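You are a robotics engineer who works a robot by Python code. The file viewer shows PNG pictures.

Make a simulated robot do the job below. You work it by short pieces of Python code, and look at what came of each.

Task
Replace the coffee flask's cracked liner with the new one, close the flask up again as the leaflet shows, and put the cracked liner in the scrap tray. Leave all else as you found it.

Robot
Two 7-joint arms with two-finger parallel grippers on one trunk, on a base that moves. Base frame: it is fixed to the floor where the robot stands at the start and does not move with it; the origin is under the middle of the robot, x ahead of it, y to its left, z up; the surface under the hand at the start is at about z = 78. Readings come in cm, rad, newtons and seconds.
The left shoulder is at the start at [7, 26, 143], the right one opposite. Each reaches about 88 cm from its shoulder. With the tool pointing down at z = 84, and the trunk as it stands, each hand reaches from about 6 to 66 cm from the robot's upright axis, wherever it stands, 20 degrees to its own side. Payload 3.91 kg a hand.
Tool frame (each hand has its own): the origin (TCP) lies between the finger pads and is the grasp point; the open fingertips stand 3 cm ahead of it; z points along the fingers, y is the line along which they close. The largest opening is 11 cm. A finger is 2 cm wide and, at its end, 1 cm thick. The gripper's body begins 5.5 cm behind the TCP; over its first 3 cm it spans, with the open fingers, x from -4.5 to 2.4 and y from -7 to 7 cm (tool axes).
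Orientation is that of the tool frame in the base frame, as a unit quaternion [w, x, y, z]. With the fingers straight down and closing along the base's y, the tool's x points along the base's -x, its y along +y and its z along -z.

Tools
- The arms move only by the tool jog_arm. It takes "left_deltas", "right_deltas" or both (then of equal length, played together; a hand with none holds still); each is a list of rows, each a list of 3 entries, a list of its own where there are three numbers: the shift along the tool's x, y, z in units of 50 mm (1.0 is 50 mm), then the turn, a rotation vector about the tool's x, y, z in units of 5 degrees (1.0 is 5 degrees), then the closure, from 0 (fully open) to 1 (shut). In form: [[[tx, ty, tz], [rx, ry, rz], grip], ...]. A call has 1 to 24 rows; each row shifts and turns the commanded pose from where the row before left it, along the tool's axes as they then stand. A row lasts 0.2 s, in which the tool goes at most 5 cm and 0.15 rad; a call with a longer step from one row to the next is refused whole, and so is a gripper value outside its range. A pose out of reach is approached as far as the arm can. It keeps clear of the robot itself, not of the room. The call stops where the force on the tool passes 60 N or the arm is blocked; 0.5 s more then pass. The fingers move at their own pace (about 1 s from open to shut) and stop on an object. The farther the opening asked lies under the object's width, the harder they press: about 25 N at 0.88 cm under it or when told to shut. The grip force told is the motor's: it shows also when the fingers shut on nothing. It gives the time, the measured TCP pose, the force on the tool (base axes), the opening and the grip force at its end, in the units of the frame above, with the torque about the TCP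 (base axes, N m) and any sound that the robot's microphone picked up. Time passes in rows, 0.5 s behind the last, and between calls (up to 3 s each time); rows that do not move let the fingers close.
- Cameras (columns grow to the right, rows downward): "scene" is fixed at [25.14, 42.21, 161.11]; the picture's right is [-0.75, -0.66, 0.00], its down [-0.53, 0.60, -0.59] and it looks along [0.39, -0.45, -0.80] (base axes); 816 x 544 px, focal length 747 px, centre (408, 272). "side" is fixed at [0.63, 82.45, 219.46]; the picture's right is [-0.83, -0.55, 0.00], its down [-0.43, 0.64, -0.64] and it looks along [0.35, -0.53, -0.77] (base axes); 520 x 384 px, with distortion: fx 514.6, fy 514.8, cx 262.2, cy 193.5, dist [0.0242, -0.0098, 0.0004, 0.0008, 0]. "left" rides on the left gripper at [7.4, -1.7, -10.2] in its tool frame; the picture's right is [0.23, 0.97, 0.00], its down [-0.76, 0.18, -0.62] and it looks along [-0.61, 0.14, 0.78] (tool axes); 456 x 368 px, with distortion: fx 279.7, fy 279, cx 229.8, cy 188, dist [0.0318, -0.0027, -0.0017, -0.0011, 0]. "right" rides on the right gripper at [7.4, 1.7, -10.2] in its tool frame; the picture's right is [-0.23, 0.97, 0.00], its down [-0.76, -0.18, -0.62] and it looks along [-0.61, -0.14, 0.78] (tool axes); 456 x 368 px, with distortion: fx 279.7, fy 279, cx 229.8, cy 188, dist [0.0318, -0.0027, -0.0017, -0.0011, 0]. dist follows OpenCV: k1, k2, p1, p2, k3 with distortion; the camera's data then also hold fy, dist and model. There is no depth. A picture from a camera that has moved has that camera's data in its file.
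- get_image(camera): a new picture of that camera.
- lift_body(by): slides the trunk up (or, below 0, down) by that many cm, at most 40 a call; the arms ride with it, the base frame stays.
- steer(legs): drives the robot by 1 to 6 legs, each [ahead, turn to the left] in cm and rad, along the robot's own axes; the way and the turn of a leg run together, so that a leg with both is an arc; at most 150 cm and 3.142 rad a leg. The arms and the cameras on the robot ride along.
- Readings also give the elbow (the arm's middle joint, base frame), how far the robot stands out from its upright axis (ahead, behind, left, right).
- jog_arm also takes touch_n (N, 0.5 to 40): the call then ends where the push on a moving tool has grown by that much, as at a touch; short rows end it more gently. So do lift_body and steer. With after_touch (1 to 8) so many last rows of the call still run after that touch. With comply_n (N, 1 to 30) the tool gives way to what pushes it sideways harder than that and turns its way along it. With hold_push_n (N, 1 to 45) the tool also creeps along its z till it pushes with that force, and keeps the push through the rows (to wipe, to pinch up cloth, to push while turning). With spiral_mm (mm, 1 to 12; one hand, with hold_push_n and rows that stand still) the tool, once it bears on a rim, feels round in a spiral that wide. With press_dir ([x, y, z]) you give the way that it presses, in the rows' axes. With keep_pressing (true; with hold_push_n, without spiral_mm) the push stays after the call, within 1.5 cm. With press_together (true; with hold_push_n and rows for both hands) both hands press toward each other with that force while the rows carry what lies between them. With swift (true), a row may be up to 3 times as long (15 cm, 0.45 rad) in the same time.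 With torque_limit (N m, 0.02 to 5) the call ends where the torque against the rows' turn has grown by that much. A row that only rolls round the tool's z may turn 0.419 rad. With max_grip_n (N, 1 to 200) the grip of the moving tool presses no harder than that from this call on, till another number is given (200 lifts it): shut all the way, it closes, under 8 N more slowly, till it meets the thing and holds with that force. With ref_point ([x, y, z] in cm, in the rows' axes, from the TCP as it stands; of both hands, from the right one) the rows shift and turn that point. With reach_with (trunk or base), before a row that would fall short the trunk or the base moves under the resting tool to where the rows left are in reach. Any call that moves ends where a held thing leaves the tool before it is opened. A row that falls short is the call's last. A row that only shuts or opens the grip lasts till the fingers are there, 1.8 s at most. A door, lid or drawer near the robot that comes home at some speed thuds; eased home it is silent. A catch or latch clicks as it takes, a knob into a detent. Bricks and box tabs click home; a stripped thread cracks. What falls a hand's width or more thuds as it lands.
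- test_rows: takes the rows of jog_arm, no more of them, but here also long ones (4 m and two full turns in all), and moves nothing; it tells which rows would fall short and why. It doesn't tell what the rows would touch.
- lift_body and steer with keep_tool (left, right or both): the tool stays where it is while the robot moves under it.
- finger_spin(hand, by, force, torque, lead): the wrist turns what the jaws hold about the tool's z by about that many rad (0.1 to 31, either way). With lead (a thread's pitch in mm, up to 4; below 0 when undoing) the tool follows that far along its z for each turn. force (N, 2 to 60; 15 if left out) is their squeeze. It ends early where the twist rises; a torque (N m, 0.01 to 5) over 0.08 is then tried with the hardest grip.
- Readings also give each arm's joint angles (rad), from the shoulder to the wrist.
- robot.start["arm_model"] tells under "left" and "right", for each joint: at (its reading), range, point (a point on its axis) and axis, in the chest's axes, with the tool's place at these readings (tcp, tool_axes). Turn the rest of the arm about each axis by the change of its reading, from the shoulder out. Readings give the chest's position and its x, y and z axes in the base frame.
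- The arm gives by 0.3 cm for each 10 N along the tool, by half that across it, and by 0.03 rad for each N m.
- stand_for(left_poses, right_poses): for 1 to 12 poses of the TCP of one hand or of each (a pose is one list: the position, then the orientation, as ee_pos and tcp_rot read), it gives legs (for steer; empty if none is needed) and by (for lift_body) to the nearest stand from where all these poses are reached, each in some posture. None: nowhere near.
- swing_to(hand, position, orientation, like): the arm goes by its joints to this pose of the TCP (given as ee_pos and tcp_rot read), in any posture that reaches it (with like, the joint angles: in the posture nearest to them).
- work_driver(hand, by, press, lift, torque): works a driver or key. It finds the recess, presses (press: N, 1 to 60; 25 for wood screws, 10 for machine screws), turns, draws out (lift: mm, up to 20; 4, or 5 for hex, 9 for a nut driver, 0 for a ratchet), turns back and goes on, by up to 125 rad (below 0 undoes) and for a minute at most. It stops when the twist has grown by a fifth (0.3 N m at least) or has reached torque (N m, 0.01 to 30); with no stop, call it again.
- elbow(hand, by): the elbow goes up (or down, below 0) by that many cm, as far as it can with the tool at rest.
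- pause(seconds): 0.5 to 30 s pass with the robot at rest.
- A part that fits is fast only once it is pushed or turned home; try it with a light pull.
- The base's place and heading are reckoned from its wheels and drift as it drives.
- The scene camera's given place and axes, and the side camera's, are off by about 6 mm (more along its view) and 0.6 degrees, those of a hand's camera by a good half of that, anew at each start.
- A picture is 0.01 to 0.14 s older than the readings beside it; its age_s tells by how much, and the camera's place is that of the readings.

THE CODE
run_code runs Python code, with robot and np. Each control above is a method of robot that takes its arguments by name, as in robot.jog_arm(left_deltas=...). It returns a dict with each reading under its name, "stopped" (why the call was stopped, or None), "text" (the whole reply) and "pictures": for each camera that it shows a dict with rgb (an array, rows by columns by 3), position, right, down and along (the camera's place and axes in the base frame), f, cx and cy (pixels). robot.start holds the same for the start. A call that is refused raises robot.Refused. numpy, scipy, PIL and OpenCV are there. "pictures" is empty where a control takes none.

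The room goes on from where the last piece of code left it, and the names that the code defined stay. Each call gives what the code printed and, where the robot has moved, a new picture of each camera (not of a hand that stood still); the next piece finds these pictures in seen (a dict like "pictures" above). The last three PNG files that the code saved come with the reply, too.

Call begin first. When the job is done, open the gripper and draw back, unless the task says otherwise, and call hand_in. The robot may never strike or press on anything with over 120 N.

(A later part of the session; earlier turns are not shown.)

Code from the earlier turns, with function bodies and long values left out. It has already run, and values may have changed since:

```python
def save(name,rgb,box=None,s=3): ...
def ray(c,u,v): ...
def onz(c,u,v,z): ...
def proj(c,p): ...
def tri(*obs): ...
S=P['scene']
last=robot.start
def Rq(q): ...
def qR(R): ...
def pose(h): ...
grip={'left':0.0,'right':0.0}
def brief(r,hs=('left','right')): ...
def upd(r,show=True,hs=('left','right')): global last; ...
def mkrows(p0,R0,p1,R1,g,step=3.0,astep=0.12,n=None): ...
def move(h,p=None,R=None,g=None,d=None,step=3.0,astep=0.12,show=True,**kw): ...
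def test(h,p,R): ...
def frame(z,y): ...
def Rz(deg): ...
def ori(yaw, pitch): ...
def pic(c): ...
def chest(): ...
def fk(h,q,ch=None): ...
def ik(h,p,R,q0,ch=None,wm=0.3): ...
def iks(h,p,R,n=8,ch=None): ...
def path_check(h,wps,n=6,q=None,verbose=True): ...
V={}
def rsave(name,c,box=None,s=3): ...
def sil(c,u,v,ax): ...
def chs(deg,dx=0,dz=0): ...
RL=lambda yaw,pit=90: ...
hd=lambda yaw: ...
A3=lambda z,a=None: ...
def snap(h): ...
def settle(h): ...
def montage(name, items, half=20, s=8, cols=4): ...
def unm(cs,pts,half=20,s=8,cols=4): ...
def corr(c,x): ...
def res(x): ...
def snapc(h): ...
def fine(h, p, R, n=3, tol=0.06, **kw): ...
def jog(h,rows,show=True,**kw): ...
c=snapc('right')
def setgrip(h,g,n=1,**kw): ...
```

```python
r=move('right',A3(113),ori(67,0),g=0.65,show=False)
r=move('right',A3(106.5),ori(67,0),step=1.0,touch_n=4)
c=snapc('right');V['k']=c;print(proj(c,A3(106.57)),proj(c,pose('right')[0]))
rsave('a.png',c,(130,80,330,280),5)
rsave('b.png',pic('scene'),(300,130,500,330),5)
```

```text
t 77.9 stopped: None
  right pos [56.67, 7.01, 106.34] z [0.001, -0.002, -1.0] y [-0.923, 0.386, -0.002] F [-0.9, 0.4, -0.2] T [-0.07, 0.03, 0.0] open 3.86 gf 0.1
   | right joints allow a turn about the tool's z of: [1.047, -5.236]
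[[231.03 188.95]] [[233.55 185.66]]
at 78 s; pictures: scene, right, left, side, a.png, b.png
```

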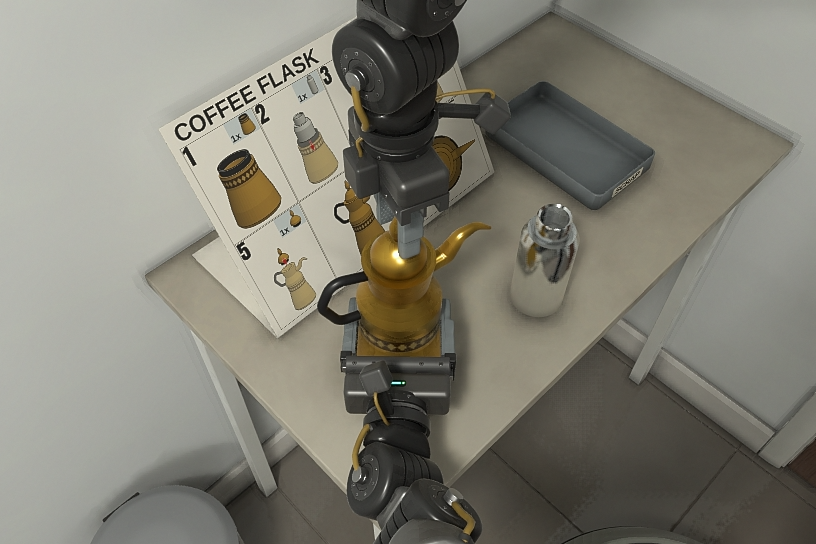

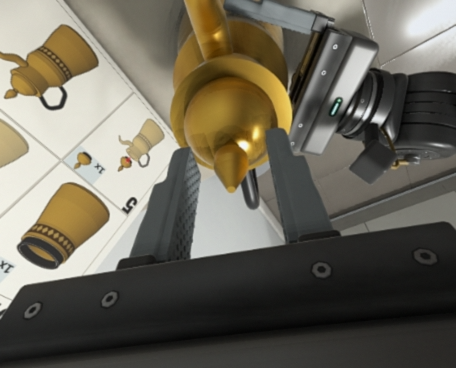

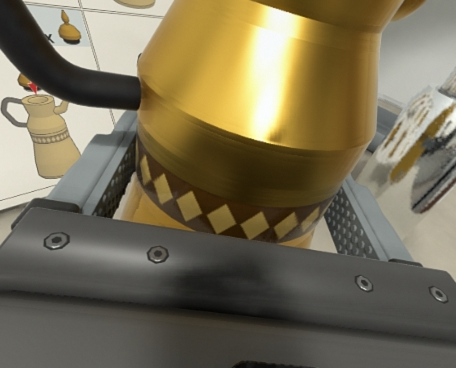

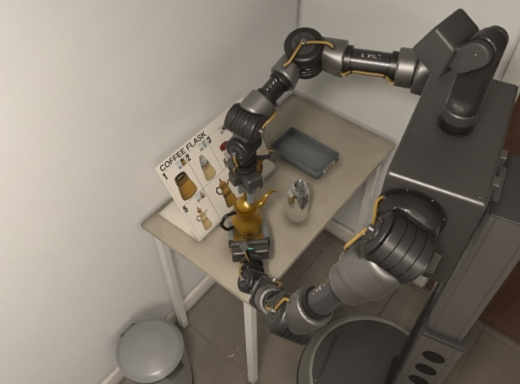

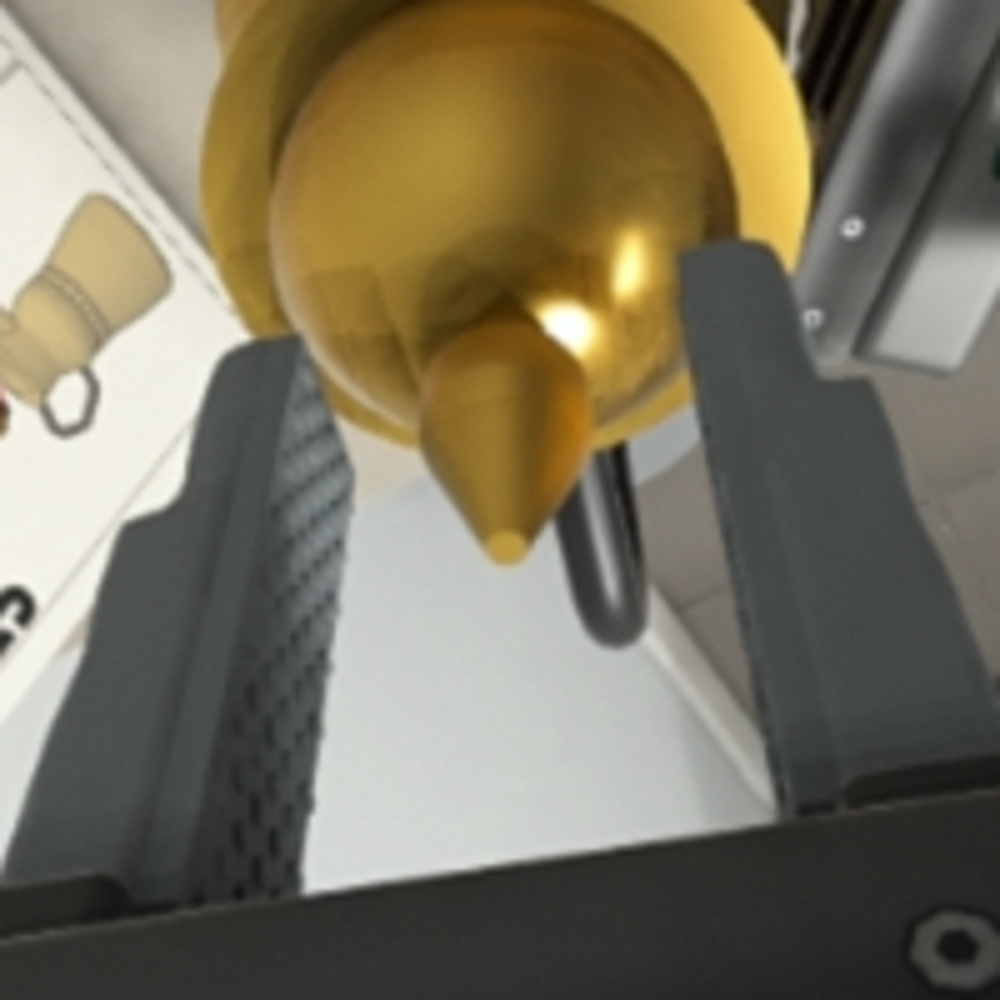

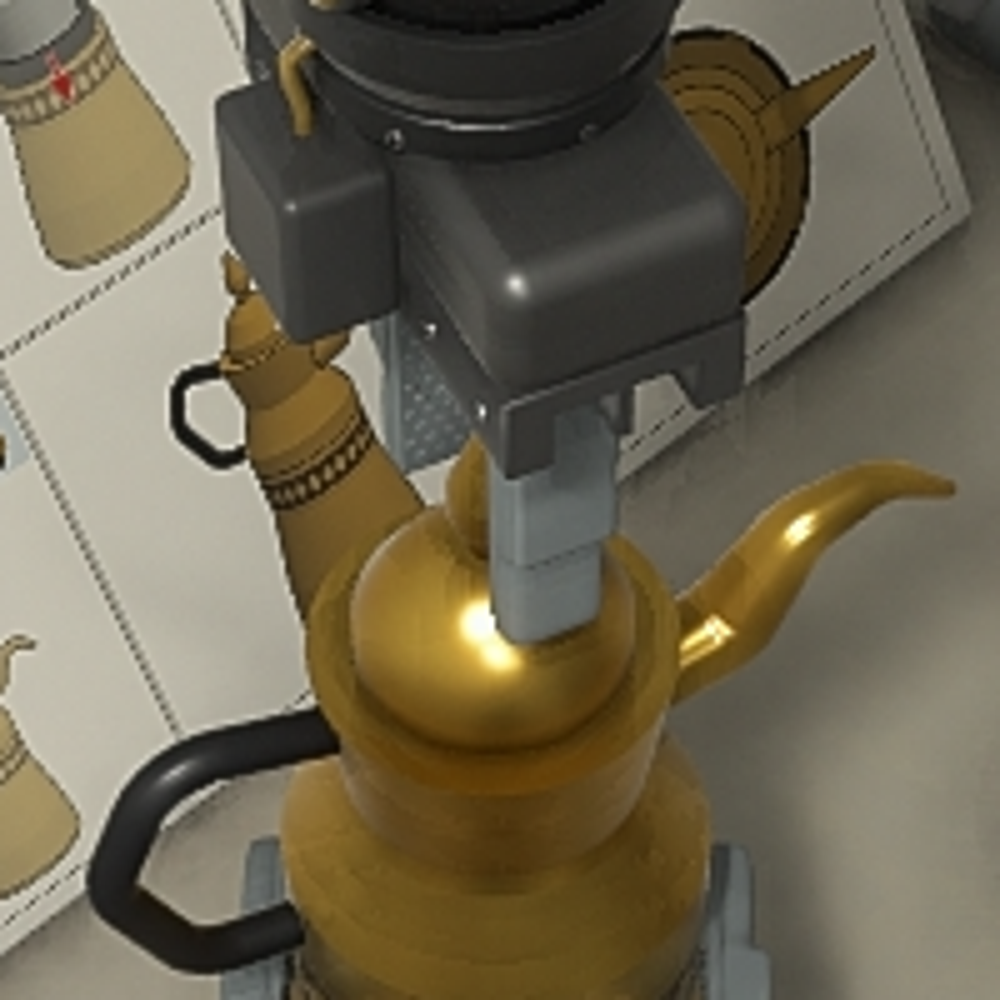

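```python
move('right',d=[0.1,-0.06,0.1],show=False)
r=setgrip('right',0.8,show=False)
r=setgrip('right',1.0,3,max_grip_n=25)
G={};G['stopper']=pose('right')
r=move('right',d=[0,0,1.2],step=0.15,touch_n=12)
r=upd(robot.pause(seconds=1))
rsave('a.png',snapc('right'),(130,30,330,280),4)
```

```text
t 80.4 stopped: None
  right pos [56.94, 6.88, 106.51] z [0.0, 0.0, -1.0] y [-0.923, 0.386, 0.0] F [-1.9, 0.0, 0.8] T [0.03, 0.04, 0.01] open 1.65 gf 25.1
   | right joints allow a turn about the tool's z of: [1.047, -5.236]
t 82.1 stopped: stopped in row 6 (right hand): the force on the tool changed by as much as was asked; the commanded pose now lies on the row's line, as far along as the tool got
  right pos [56.87, 7.0, 106.46] z [-0.002, -0.001, -1.0] y [-0.923, 0.386, 0.001] F [-1.0, -0.1, -5.9] T [0.0, 0.08, -0.01] open 1.65 gf 25.1
   | right joints allow a turn about the tool's z of: [1.047, -5.236]
   | stopped in row 6 (right hand): the force on the tool changed by as much as was asked; the commanded pose now lies on the row's line, as far along as the tool got
t 83.1 stopped: None
  left pos [56.09, 7.79, 89.01] z [0.647, -0.762, -0.007] y [-0.762, -0.647, 0.006] F [1.8, 0.3, -2.5] T [0.04, 0.17, 0.0] open 9.38 gf 24.9
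  right pos [56.92, 7.02, 106.49] z [-0.004, -0.001, -1.0] y [-0.923, 0.386, 0.004] F [-1.4, 0.4, -6.7] T [0.05, 0.1, 0.0] open 1.65 gf 25.5
at 83 s; pictures: scene, right, left, side, a.png
```

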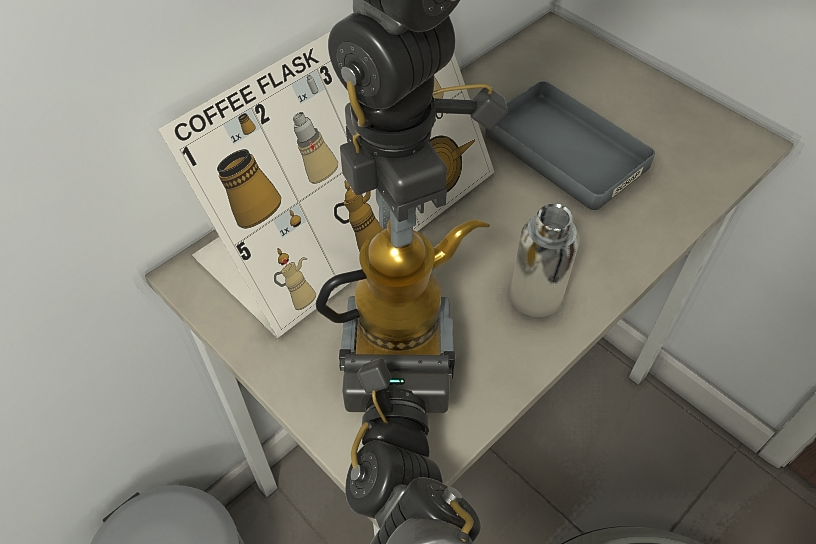

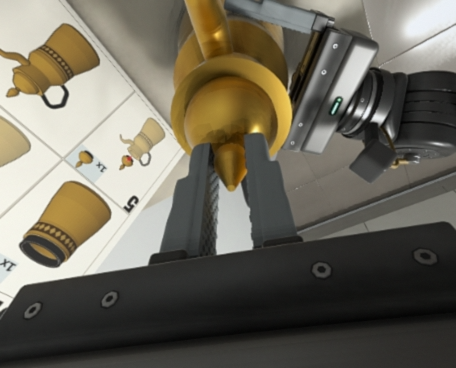

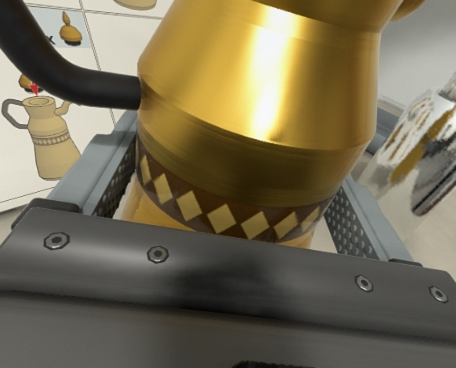

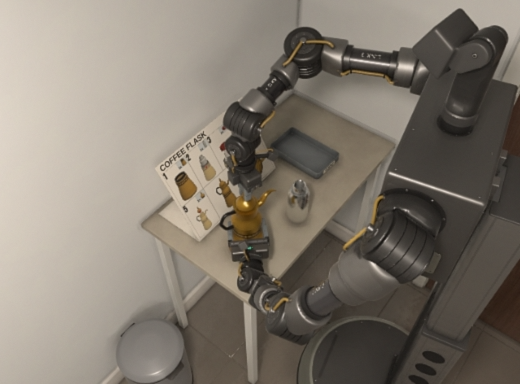

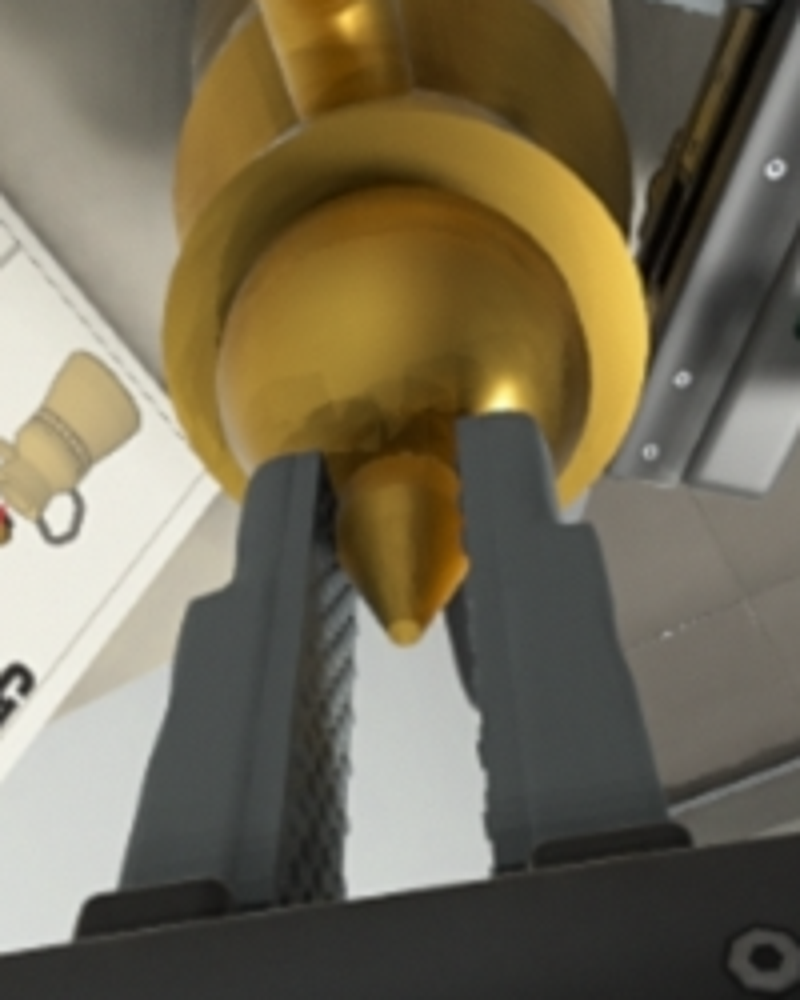

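```python
def still(h,n=3): return jog(h,[[[0,0,0],[0,0,0],grip[h]]]*n,show=False)
def line(r):
    ex=[l for l in r['text'].split('\n') if 'sound' in l.lower() or 'heard' in l.lower() or 'click' in l.lower() or 'thud' in l.lower()]
    print('R',last['right_ee_pos'],last['right_contact_force'],last['right_torque'],last['right_opening'],'| L',last['left_ee_pos'],last['left_contact_force'],last['left_torque'],r['stopped'] or '',ex or '')
for i in range(10):
    r=jog('right',[[[0,0,-0.15/5],[0,0,0],1.0]]+[[[0,0,0],[0,0,0],1.0]]*2,show=False);line(r)
    f=last['right_contact_force'][2]
    if f<-19 or r['stopped'] or f>-3: break
rsave('a.png',snapc('right'),(130,30,330,280),4)
```

```text
R [56.88, 6.85, 106.58] [-0.3, 0.5, -9.6] [-0.03, 0.01, 0.02] 1.65 | L [56.05, 7.72, 89.06] [0.7, -1.5, 0.6] [0.02, 0.03, 0.0]  
R [56.88, 6.79, 106.76] [-1.8, -0.1, -12.3] [0.0, 0.03, 0.03] 1.65 | L [56.16, 7.83, 89.12] [0.8, 0.6, 3.5] [-0.04, 0.03, -0.03]  
R [56.96, 7.11, 106.73] [0.1, -0.9, -14.2] [-0.06, -0.08, -0.01] 1.65 | L [56.13, 7.74, 89.35] [-0.1, -0.5, 5.0] [-0.05, 0.02, 0.0]  
R [57.0, 6.9, 106.7] [0.5, 1.2, -15.2] [0.04, -0.04, -0.06] 1.65 | L [56.11, 7.72, 89.32] [-0.3, -0.1, 5.4] [0.0, 0.04, 0.03]  
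R [57.05, 6.89, 106.99] [-0.7, -0.4, -18.4] [-0.01, -0.06, 0.01] 1.65 | L [56.29, 7.65, 89.48] [0.9, -0.2, 7.7] [-0.02, 0.03, 0.01]  
R [57.03, 6.73, 107.1] [0.4, -0.2, -19.9] [0.02, -0.05, -0.02] 1.65 | L [56.2, 7.68, 89.44] [-0.5, -0.1, 10.8] [0.0, 0.0, 0.03]
at 87 s; pictures: scene, right, left, side, a.png
```

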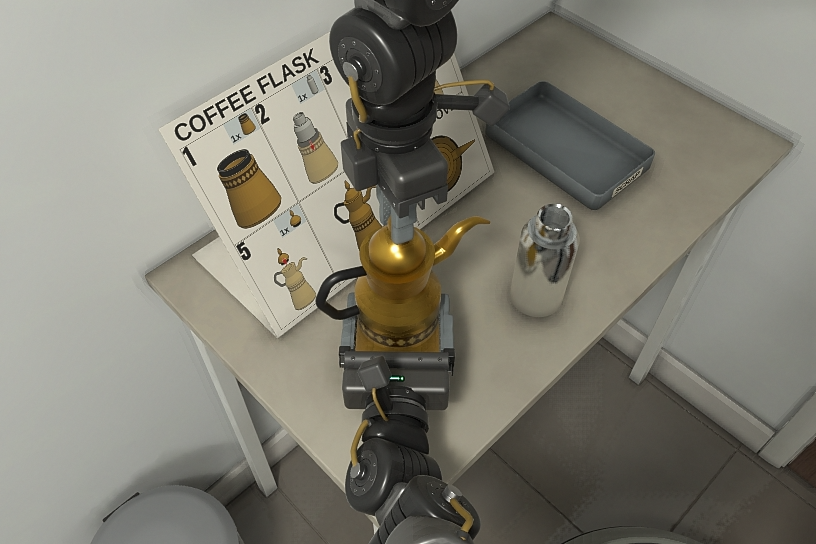

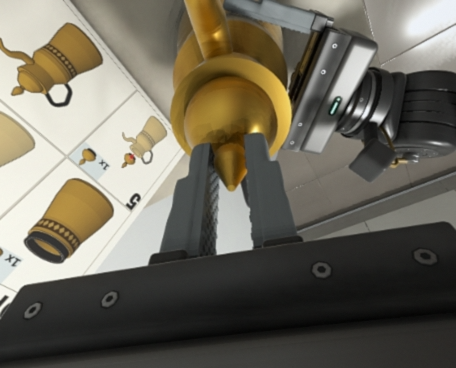

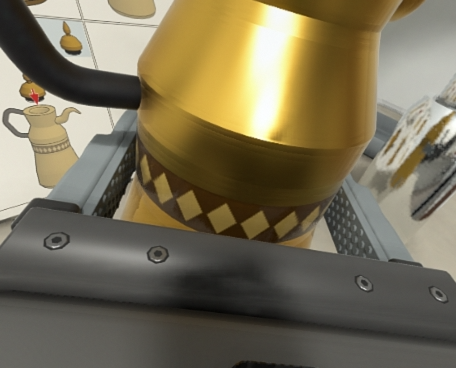

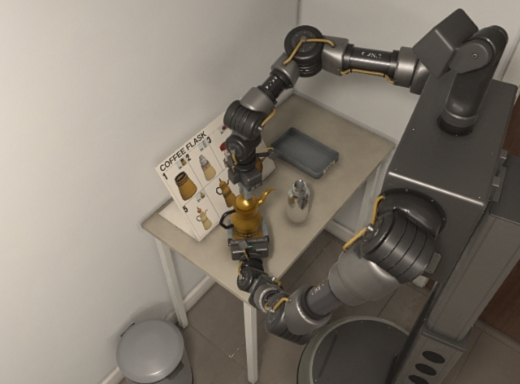

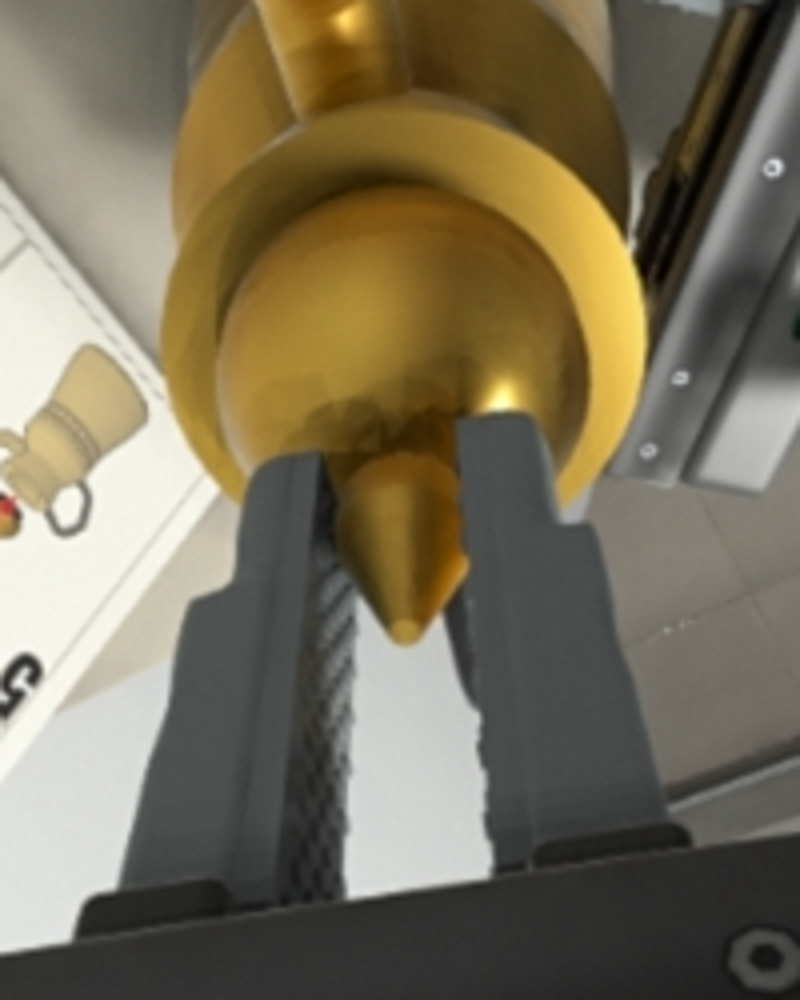

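```python
r=jog('right',[[[0,0,0.2/5],[0,0,0],1.0]]*6+[[[0,0,0],[0,0,0],1.0]]*2,show=False);line(r)
for i in range(6):
    r=jog('right',[[[0,0,0],[0,0,-0.4],1.0]]*2+[[[0,0,0],[0,0,0],1.0]]*2,show=False,torque_limit=0.3);line(r)
    if r['stopped'] or abs(last['right_torque'][2])>0.3: break
brief(last)
rsave('a.png',snapc('right'),(130,30,330,280),4)
```

```text
R [56.79, 7.04, 106.53] [-0.7, -1.4, -1.6] [0.01, 0.09, 0.03] 1.65 | L [56.04, 7.84, 89.03] [0.4, 1.8, -6.1] [0.0, -0.03, 0.01]  
R [56.79, 7.08, 106.54] [0.4, -0.4, -0.8] [-0.03, -0.03, -0.16] 1.65 | L [56.07, 7.83, 89.04] [-0.8, 1.2, -7.7] [0.04, -0.03, 0.19]  
R [56.81, 7.0, 106.54] [0.0, -0.5, -1.3] [0.01, -0.02, -0.08] 1.66 | L [56.09, 7.8, 89.03] [-0.8, 0.3, -8.3] [0.08, -0.02, 0.11]  
R [56.84, 6.86, 106.43] [-0.5, 0.1, 1.8] [0.01, 0.02, -0.16] 1.66 | L [56.1, 7.72, 88.95] [1.2, -0.2, -8.5] [0.19, 0.0, 0.16]  
R [56.82, 6.9, 106.44] [0.0, -1.0, 2.9] [0.04, -0.05, -0.17] 1.65 | L [56.1, 7.75, 88.96] [0.7, 0.9, -7.9] [0.15, 0.04, 0.16]  
R [56.8, 6.89, 106.43] [1.8, -0.8, 4.9] [-0.01, -0.06, -0.16] 1.65 | L [56.08, 7.74, 88.96] [0.8, -0.2, -9.0] [0.12, -0.06, 0.14]  
R [56.89, 6.86, 106.44] [-0.2, -1.7, 4.1] [-0.04, 0.01, -0.13] 1.66 | L [56.07, 7.74, 88.96] [1.0, -0.5, -8.5] [0.11, 0.02, 0.12]  
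t 95.8 stopped: None
  left pos [56.07, 7.74, 88.96] z [0.649, -0.76, -0.005] y [-0.76, -0.649, 0.002] F [1.0, -0.5, -8.5] T [0.11, 0.02, 0.12] open 9.37 gf 24.4
  right pos [56.89, 6.86, 106.44] z [0.0, -0.0, -1.0] y [-1.0, -0.014, 0.0] F [-0.2, -1.7, 4.1] T [-0.04, 0.01, -0.13] open 1.66 gf 25.0
   | right joints allow a turn about the tool's z of: [1.571, -4.887]
at 96 s; pictures: scene, right, left, side, a.png
```

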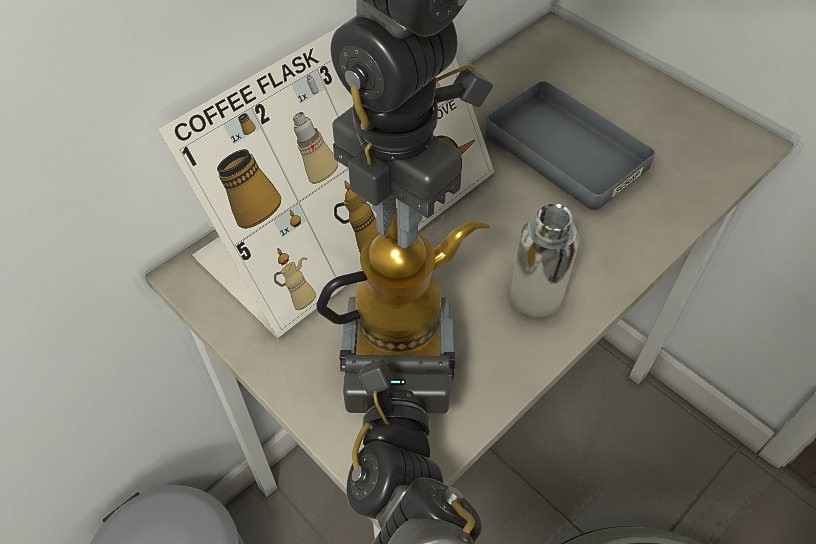

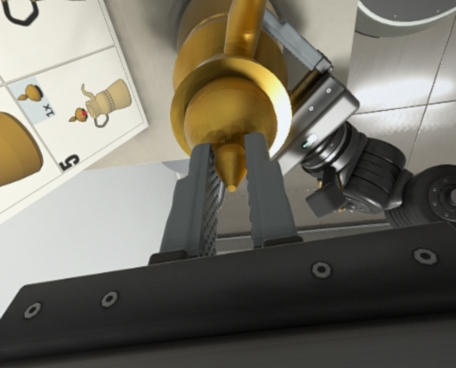

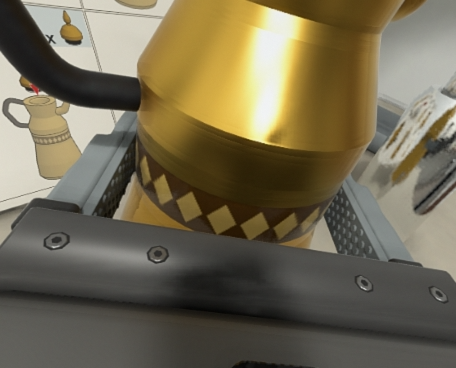

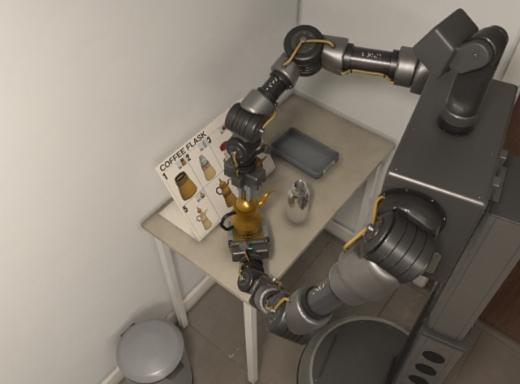

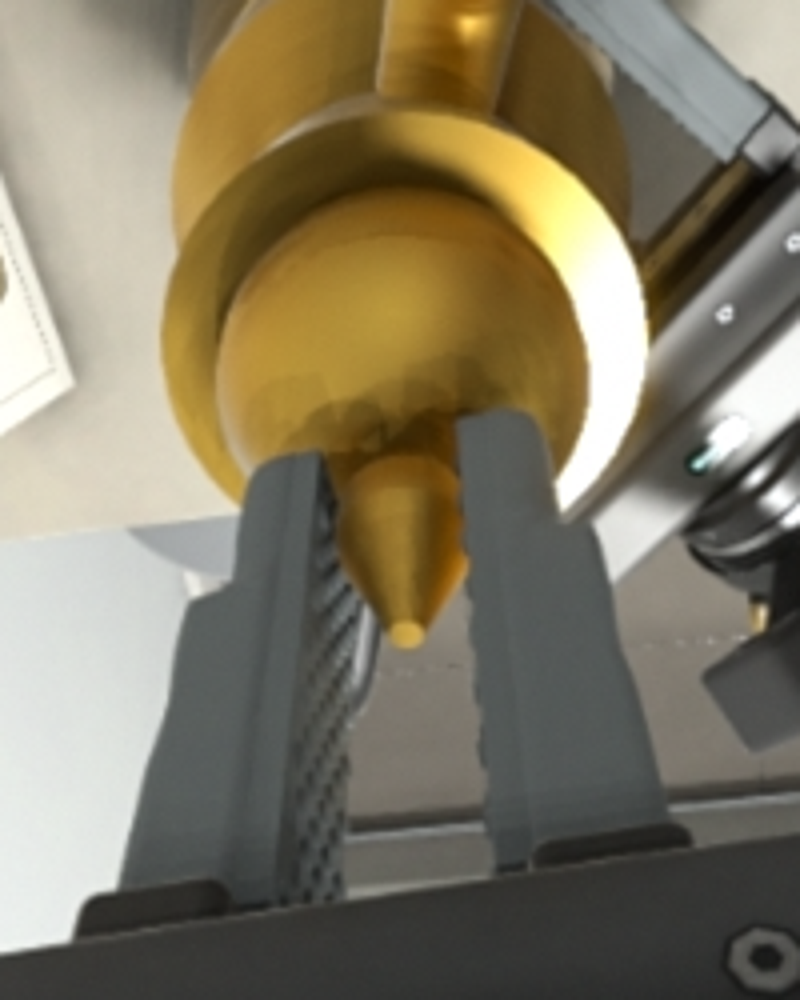

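```python
r=jog('right',[[[0,0,-0.15/5],[0,0,0],1.0]]+[[[0,0,0],[0,0,0],1.0]]*4,show=False,max_grip_n=14);line(r);print(last['right_grasp_force'])
for i in range(4):
    r=jog('right',[[[0,0,0],[0,0,-0.4],1.0]]*2+[[[0,0,0],[0,0,0],1.0]]*4,show=False,torque_limit=0.3);line(r)
r=jog('right',[[[0,0,0],[0,0,0],1.0]]*4,show=False,max_grip_n=200);line(r);print(last['right_grasp_force'])
for i in range(4):
    r=jog('right',[[[0,0,0],[0,0,-0.4],1.0]]*2+[[[0,0,0],[0,0,0],1.0]]*4,show=False,torque_limit=0.3);line(r)
rsave('a.png',snapc('right'),(130,30,330,280),4)
```

```text
R [56.78, 6.91, 106.47] [2.1, -0.8, 0.8] [-0.02, 0.07, 0.09] 1.68 | L [56.01, 7.75, 89.05] [-1.0, 1.0, -7.7] [0.11, -0.12, -0.09]  
15.2
R [56.79, 6.86, 106.48] [0.8, 0.0, -0.8] [-0.01, 0.04, -0.04] 1.68 | L [56.04, 7.75, 89.06] [-0.3, -0.4, -7.6] [0.09, -0.14, 0.01]  
R [56.83, 6.87, 106.42] [1.0, 0.1, 0.1] [0.0, 0.05, 0.05] 1.68 | L [56.09, 7.75, 88.85] [-0.3, 0.6, -8.9] [0.14, -0.03, -0.03]  
R [56.79, 6.9, 106.4] [0.8, -0.5, 4.5] [-0.05, 0.04, -0.04] 1.67 | L [56.05, 7.78, 88.87] [-0.4, 0.7, -8.4] [0.12, -0.11, 0.04]  
R [56.8, 6.9, 106.39] [0.1, -0.4, 4.0] [-0.01, 0.0, -0.12] 1.67 | L [56.06, 7.77, 88.87] [0.4, -0.8, -8.4] [0.11, 0.04, 0.13]  
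R [56.75, 6.92, 106.4] [2.4, 1.0, 1.8] [-0.03, -0.12, -0.06] 1.66 | L [56.01, 7.73, 88.94] [-1.5, 0.1, -6.4] [0.18, 0.1, 0.11]  
24.9
R [56.8, 6.93, 106.38] [0.6, 0.2, 2.5] [0.0, 0.01, -0.12] 1.67 | L [56.04, 7.72, 88.93] [0.3, 0.5, -6.3] [0.16, 0.07, 0.09]  
R [56.67, 6.97, 106.56] [1.1, 0.8, 1.9] [-0.01, -0.08, -0.16] 1.67 | L [56.02, 7.72, 88.94] [-2.2, -0.2, -6.5] [0.17, 0.12, 0.16]  
R [56.64, 6.98, 106.57] [1.8, 0.2, 2.7] [0.0, 0.02, -0.18] 1.66 | L [56.01, 7.74, 88.95] [-0.6, 1.0, -7.5] [0.09, -0.12, 0.19]  
R [56.71, 6.89, 106.42] [-0.5, 1.0, -0.7] [-0.02, -0.04, -0.18] 1.66 | L [56.03, 7.73, 88.94] [-0.8, -1.3, -5.9] [0.15, 0.09, 0.21]
at 109 s; pictures: scene, right, left, side, a.png
```

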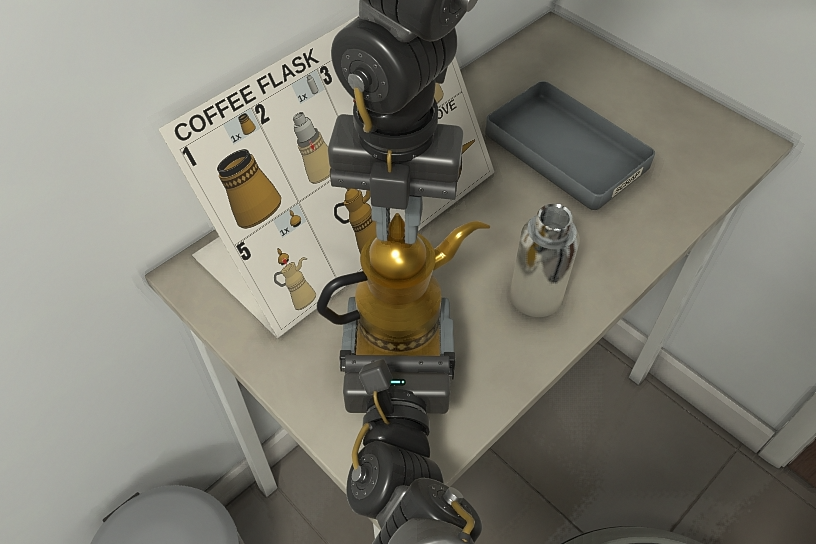

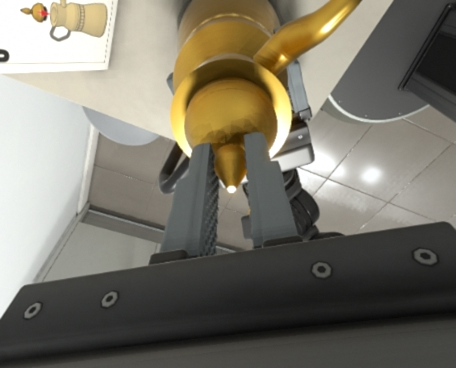

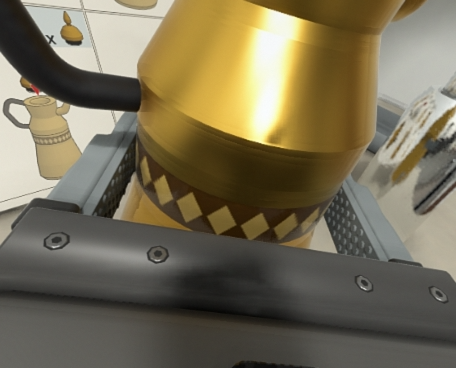

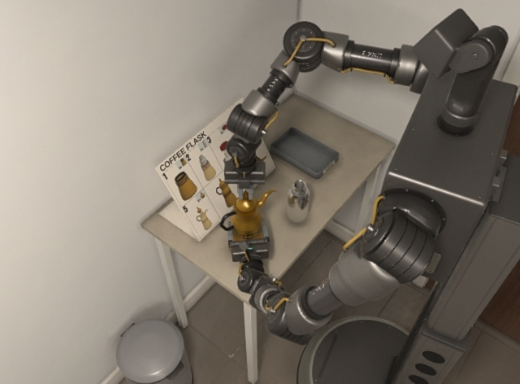

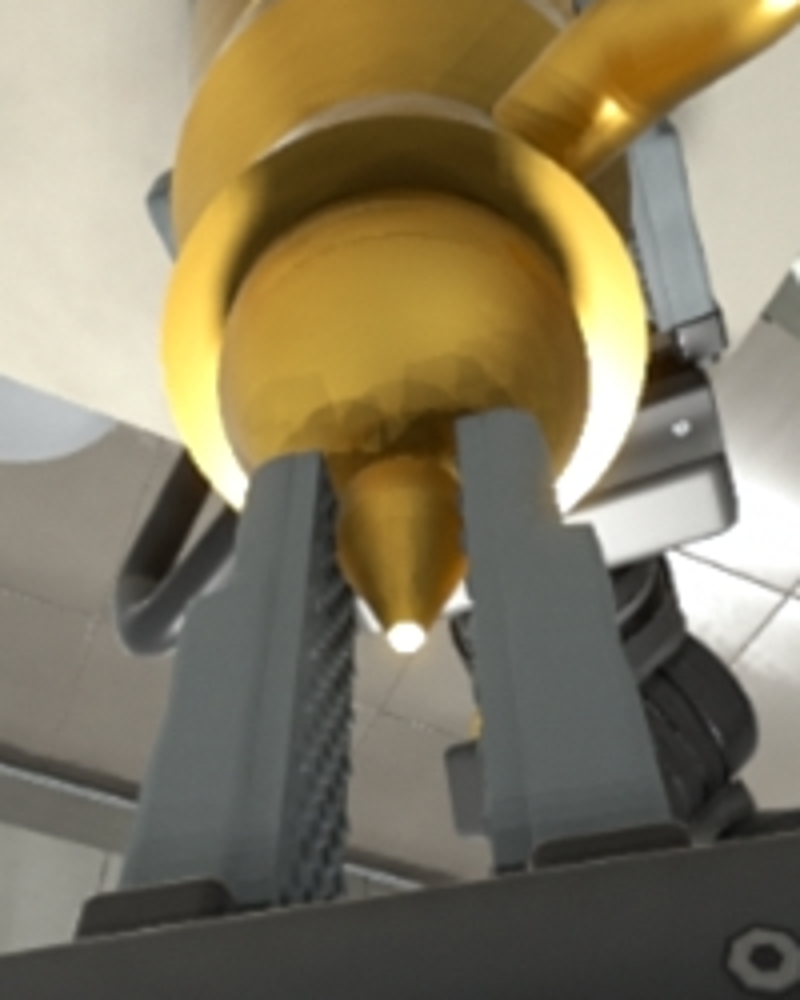

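```python
rsave('a.png',S,(380,0,470,115),10)
rsave('b.png',S,(235,200,335,330),9)
c=pic('left');rsave('c.png',c,(0,0,110,185),6)
```

```text
at 109 s; pictures: a.png, b.png, c.png
```

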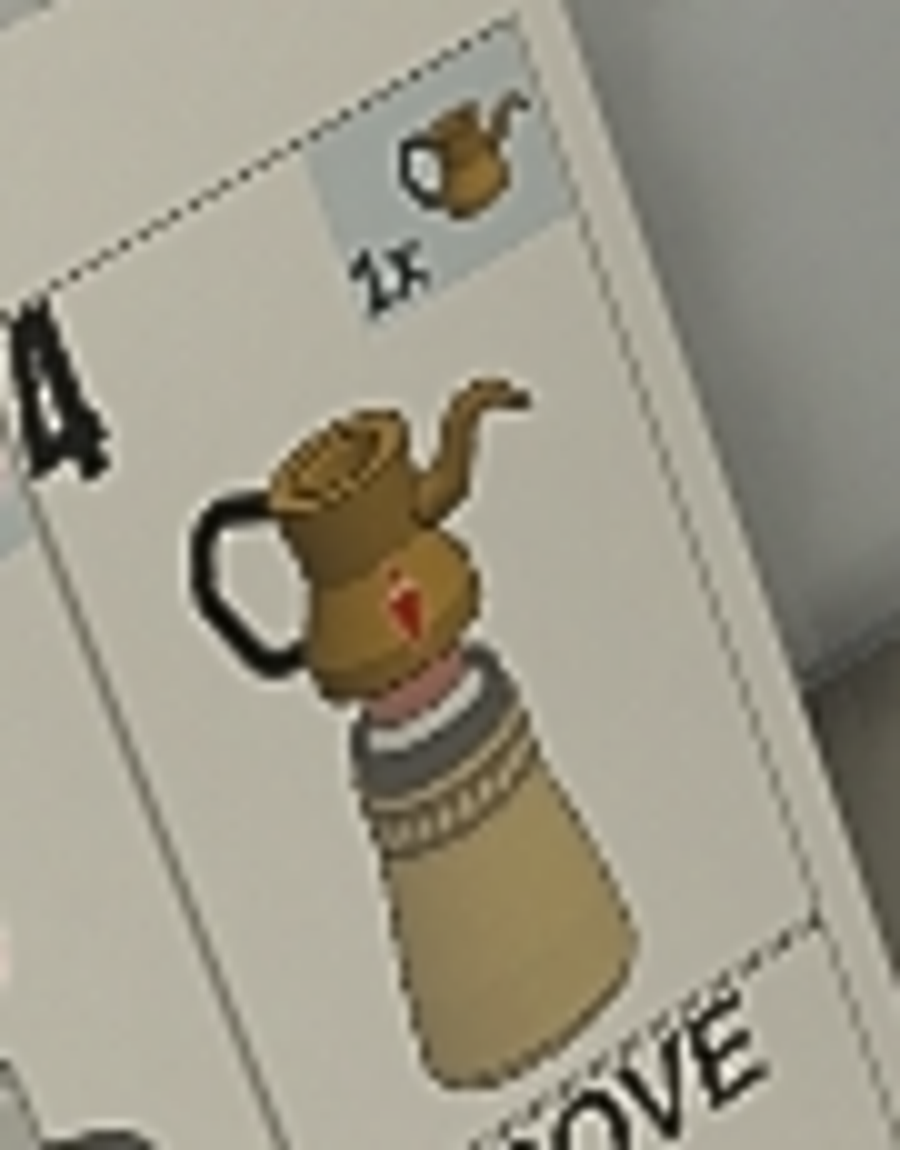

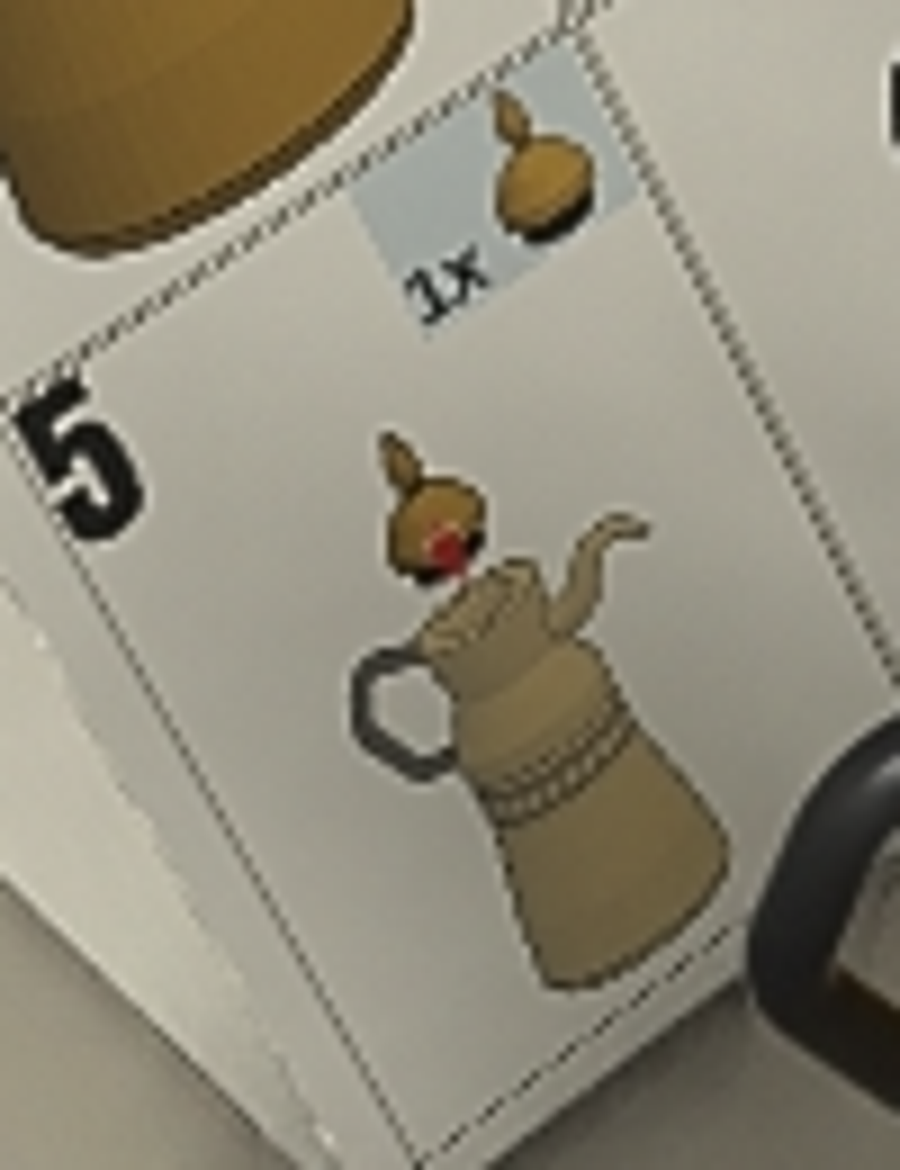

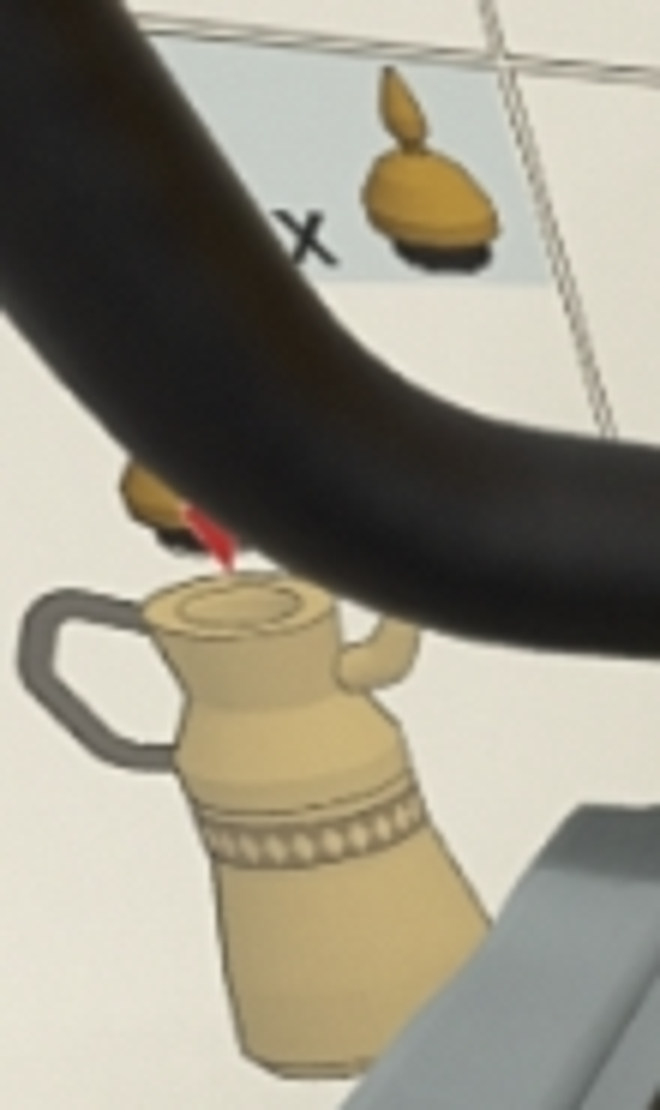

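```python
def both(dl,dr,n=1,tail=2,rl=(0,0,0),rr=(0,0,0),**kw):
    L=[[(pose('left')[1].inv().apply(np.array(dl,float))/5/n).tolist(),list(rl),grip['left']]]*n+[[[0,0,0],[0,0,0],grip['left']]]*tail
    Rr=[[(pose('right')[1].inv().apply(np.array(dr,float))/5/n).tolist(),list(rr),grip['right']]]*n+[[[0,0,0],[0,0,0],grip['right']]]*tail
    r=robot.jog_arm(left_deltas=L,right_deltas=Rr,**kw);upd(r,False);line(r);return r
fmin=0
for i in range(14):
    r=both([0,0,-0.08],[0,0,0.12])
    f=last['right_contact_force'][2]
    if f<-31 or r['stopped'] or f>fmin+6 and fmin<-8: break
    fmin=min(f,fmin)
print(r['text'])
rsave('a.png',snapc('right'),(130,30,330,280),4)
```

```text
R [56.73, 6.97, 106.48] [0.2, -0.1, -1.6] [0.02, 0.01, -0.15] 1.66 | L [56.08, 7.79, 89.0] [0.8, 0.3, -8.0] [0.1, 0.0, 0.09]  
R [56.76, 6.79, 106.73] [-0.3, 0.1, -4.0] [-0.05, 0.05, -0.12] 1.66 | L [56.1, 7.74, 89.11] [-0.2, -0.5, -5.1] [0.15, 0.02, 0.13]  
R [56.77, 6.75, 106.7] [1.3, 1.8, -8.1] [0.09, -0.1, -0.12] 1.66 | L [56.15, 7.75, 89.08] [-1.1, -1.7, 0.1] [0.22, -0.08, 0.1]  
R [56.86, 6.81, 106.45] [1.2, 1.2, -10.8] [0.07, -0.11, -0.15] 1.66 | L [56.12, 7.72, 89.08] [-1.5, -1.3, 2.6] [0.19, -0.14, 0.09]  
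R [56.81, 6.86, 106.48] [1.6, 1.4, -16.2] [-0.02, -0.05, -0.09] 1.66 | L [56.14, 7.75, 89.1] [0.1, -1.1, 6.8] [0.13, -0.16, 0.07]  
R [56.82, 6.92, 106.54] [1.1, 1.1, -18.2] [-0.03, -0.06, -0.05] 1.66 | L [56.19, 7.76, 89.05] [-1.1, -1.6, 9.6] [0.14, -0.19, 0.04]  
R [56.82, 6.89, 106.55] [-0.5, 1.2, -20.5] [0.02, -0.02, -0.04] 1.66 | L [56.17, 7.72, 89.06] [-0.5, -3.1, 11.4] [0.15, -0.07, 0.01]  
R [56.82, 6.87, 106.75] [-0.7, 1.1, -23.5] [0.04, 0.0, -0.05] 1.66 | L [56.26, 7.68, 89.21] [0.3, -0.6, 14.6] [0.06, -0.12, 0.05]  
R [56.87, 6.85, 106.86] [0.5, 1.8, -25.3] [-0.02, 0.01, 0.0] 1.66 | L [56.26, 7.69, 89.18] [0.7, -0.2, 15.9] [-0.03, -0.06, 0.0]  
R [56.96, 6.94, 106.96] [1.1, 0.0, -24.8] [0.0, -0.01, 0.0] 1.64 | L [56.32, 7.62, 89.23] [0.2, -0.4, 14.9] [-0.02, -0.14, -0.06]  
R [56.83, 6.79, 107.1] [0.0, 1.3, -24.2] [0.02, -0.04, -0.01] 1.64 | L [56.24, 7.7, 89.29] [-1.7, -0.2, 15.8] [-0.01, -0.21, 0.01]  
R [56.81, 6.72, 107.08] [1.1, 2.0, -24.7] [0.01, -0.04, -0.01] 1.65 | L [56.19, 7.58, 88.94] [-1.8, -1.6, 14.9] [0.03, -0.26, -0.01]  
R [56.98, 6.86, 107.33] [2.8, 0.1, -19.4] [0.02, -0.04, 0.02] 1.64 | L [56.23, 7.58, 88.93] [-2.2, -0.9, 17.5] [0.05, -0.11, 0.0]  
R [56.81, 6.94, 107.46] [2.2, -0.2, -20.8] [-0.03, -0.05, 0.03] 1.64 | L [56.21, 7.6, 88.93] [-2.1, -0.9, 19.9] [0.0, -0.16, -0.03]  
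time_s: 120.0
left_ee_pos: [56.21, 7.6, 88.93]
left_tcp_rot: [0.3, 0.637, -0.298, 0.645]
left_contact_force: [-2.1, -0.9, 19.9]
left_mean force: [-2.02, -1.65, 19.25]
left_torque: [0.0, -0.16, -0.03]
left_opening: 9.37
left_grasp_force: 24.9
left_joint angles: [0.436, 0.192, -1.319, 0.822, 0.335, 0.668, -2.449]
left_elbow: [24.21, 33.54, 109.19]
right_ee_pos: [56.81, 6.94, 107.46]
right_tcp_rot: [0.0, 0.879, -0.477, 0.002]
right_contact_force: [2.2, -0.2, -20.8]
right_mean force: [2.07, 0.54, -21.45]
right_torque: [-0.03, -0.05, 0.03]
right_opening: 1.64
right_grasp_force: 25.2
right_joint angles: [1.688, -0.087, -2.154, 1.428, -1.0, 0.19, 1.098]
right_elbow: [52.04, -13.14, 146.09]
left joints allow a turn about the tool's z of: [1.222, -6.283]
right joints allow a turn about the tool's z of: [2.094, -4.363]
trunk travel left (down, up): [-94.2, -0.2]
robot x, y, heading: [4.95, 0.41, 0.138]
stands out: [58.3, 28.4, 38.1, 32.3]
chest position: [5.03, 0.63, 143.13]
chest axes: [[0.9907, 0.1361, -0.0004], [-0.1361, 0.9907, 0.0], [0.0004, 0.0001, 1.0]]
at 120 s; pictures: scene, right, left, side, a.png
```

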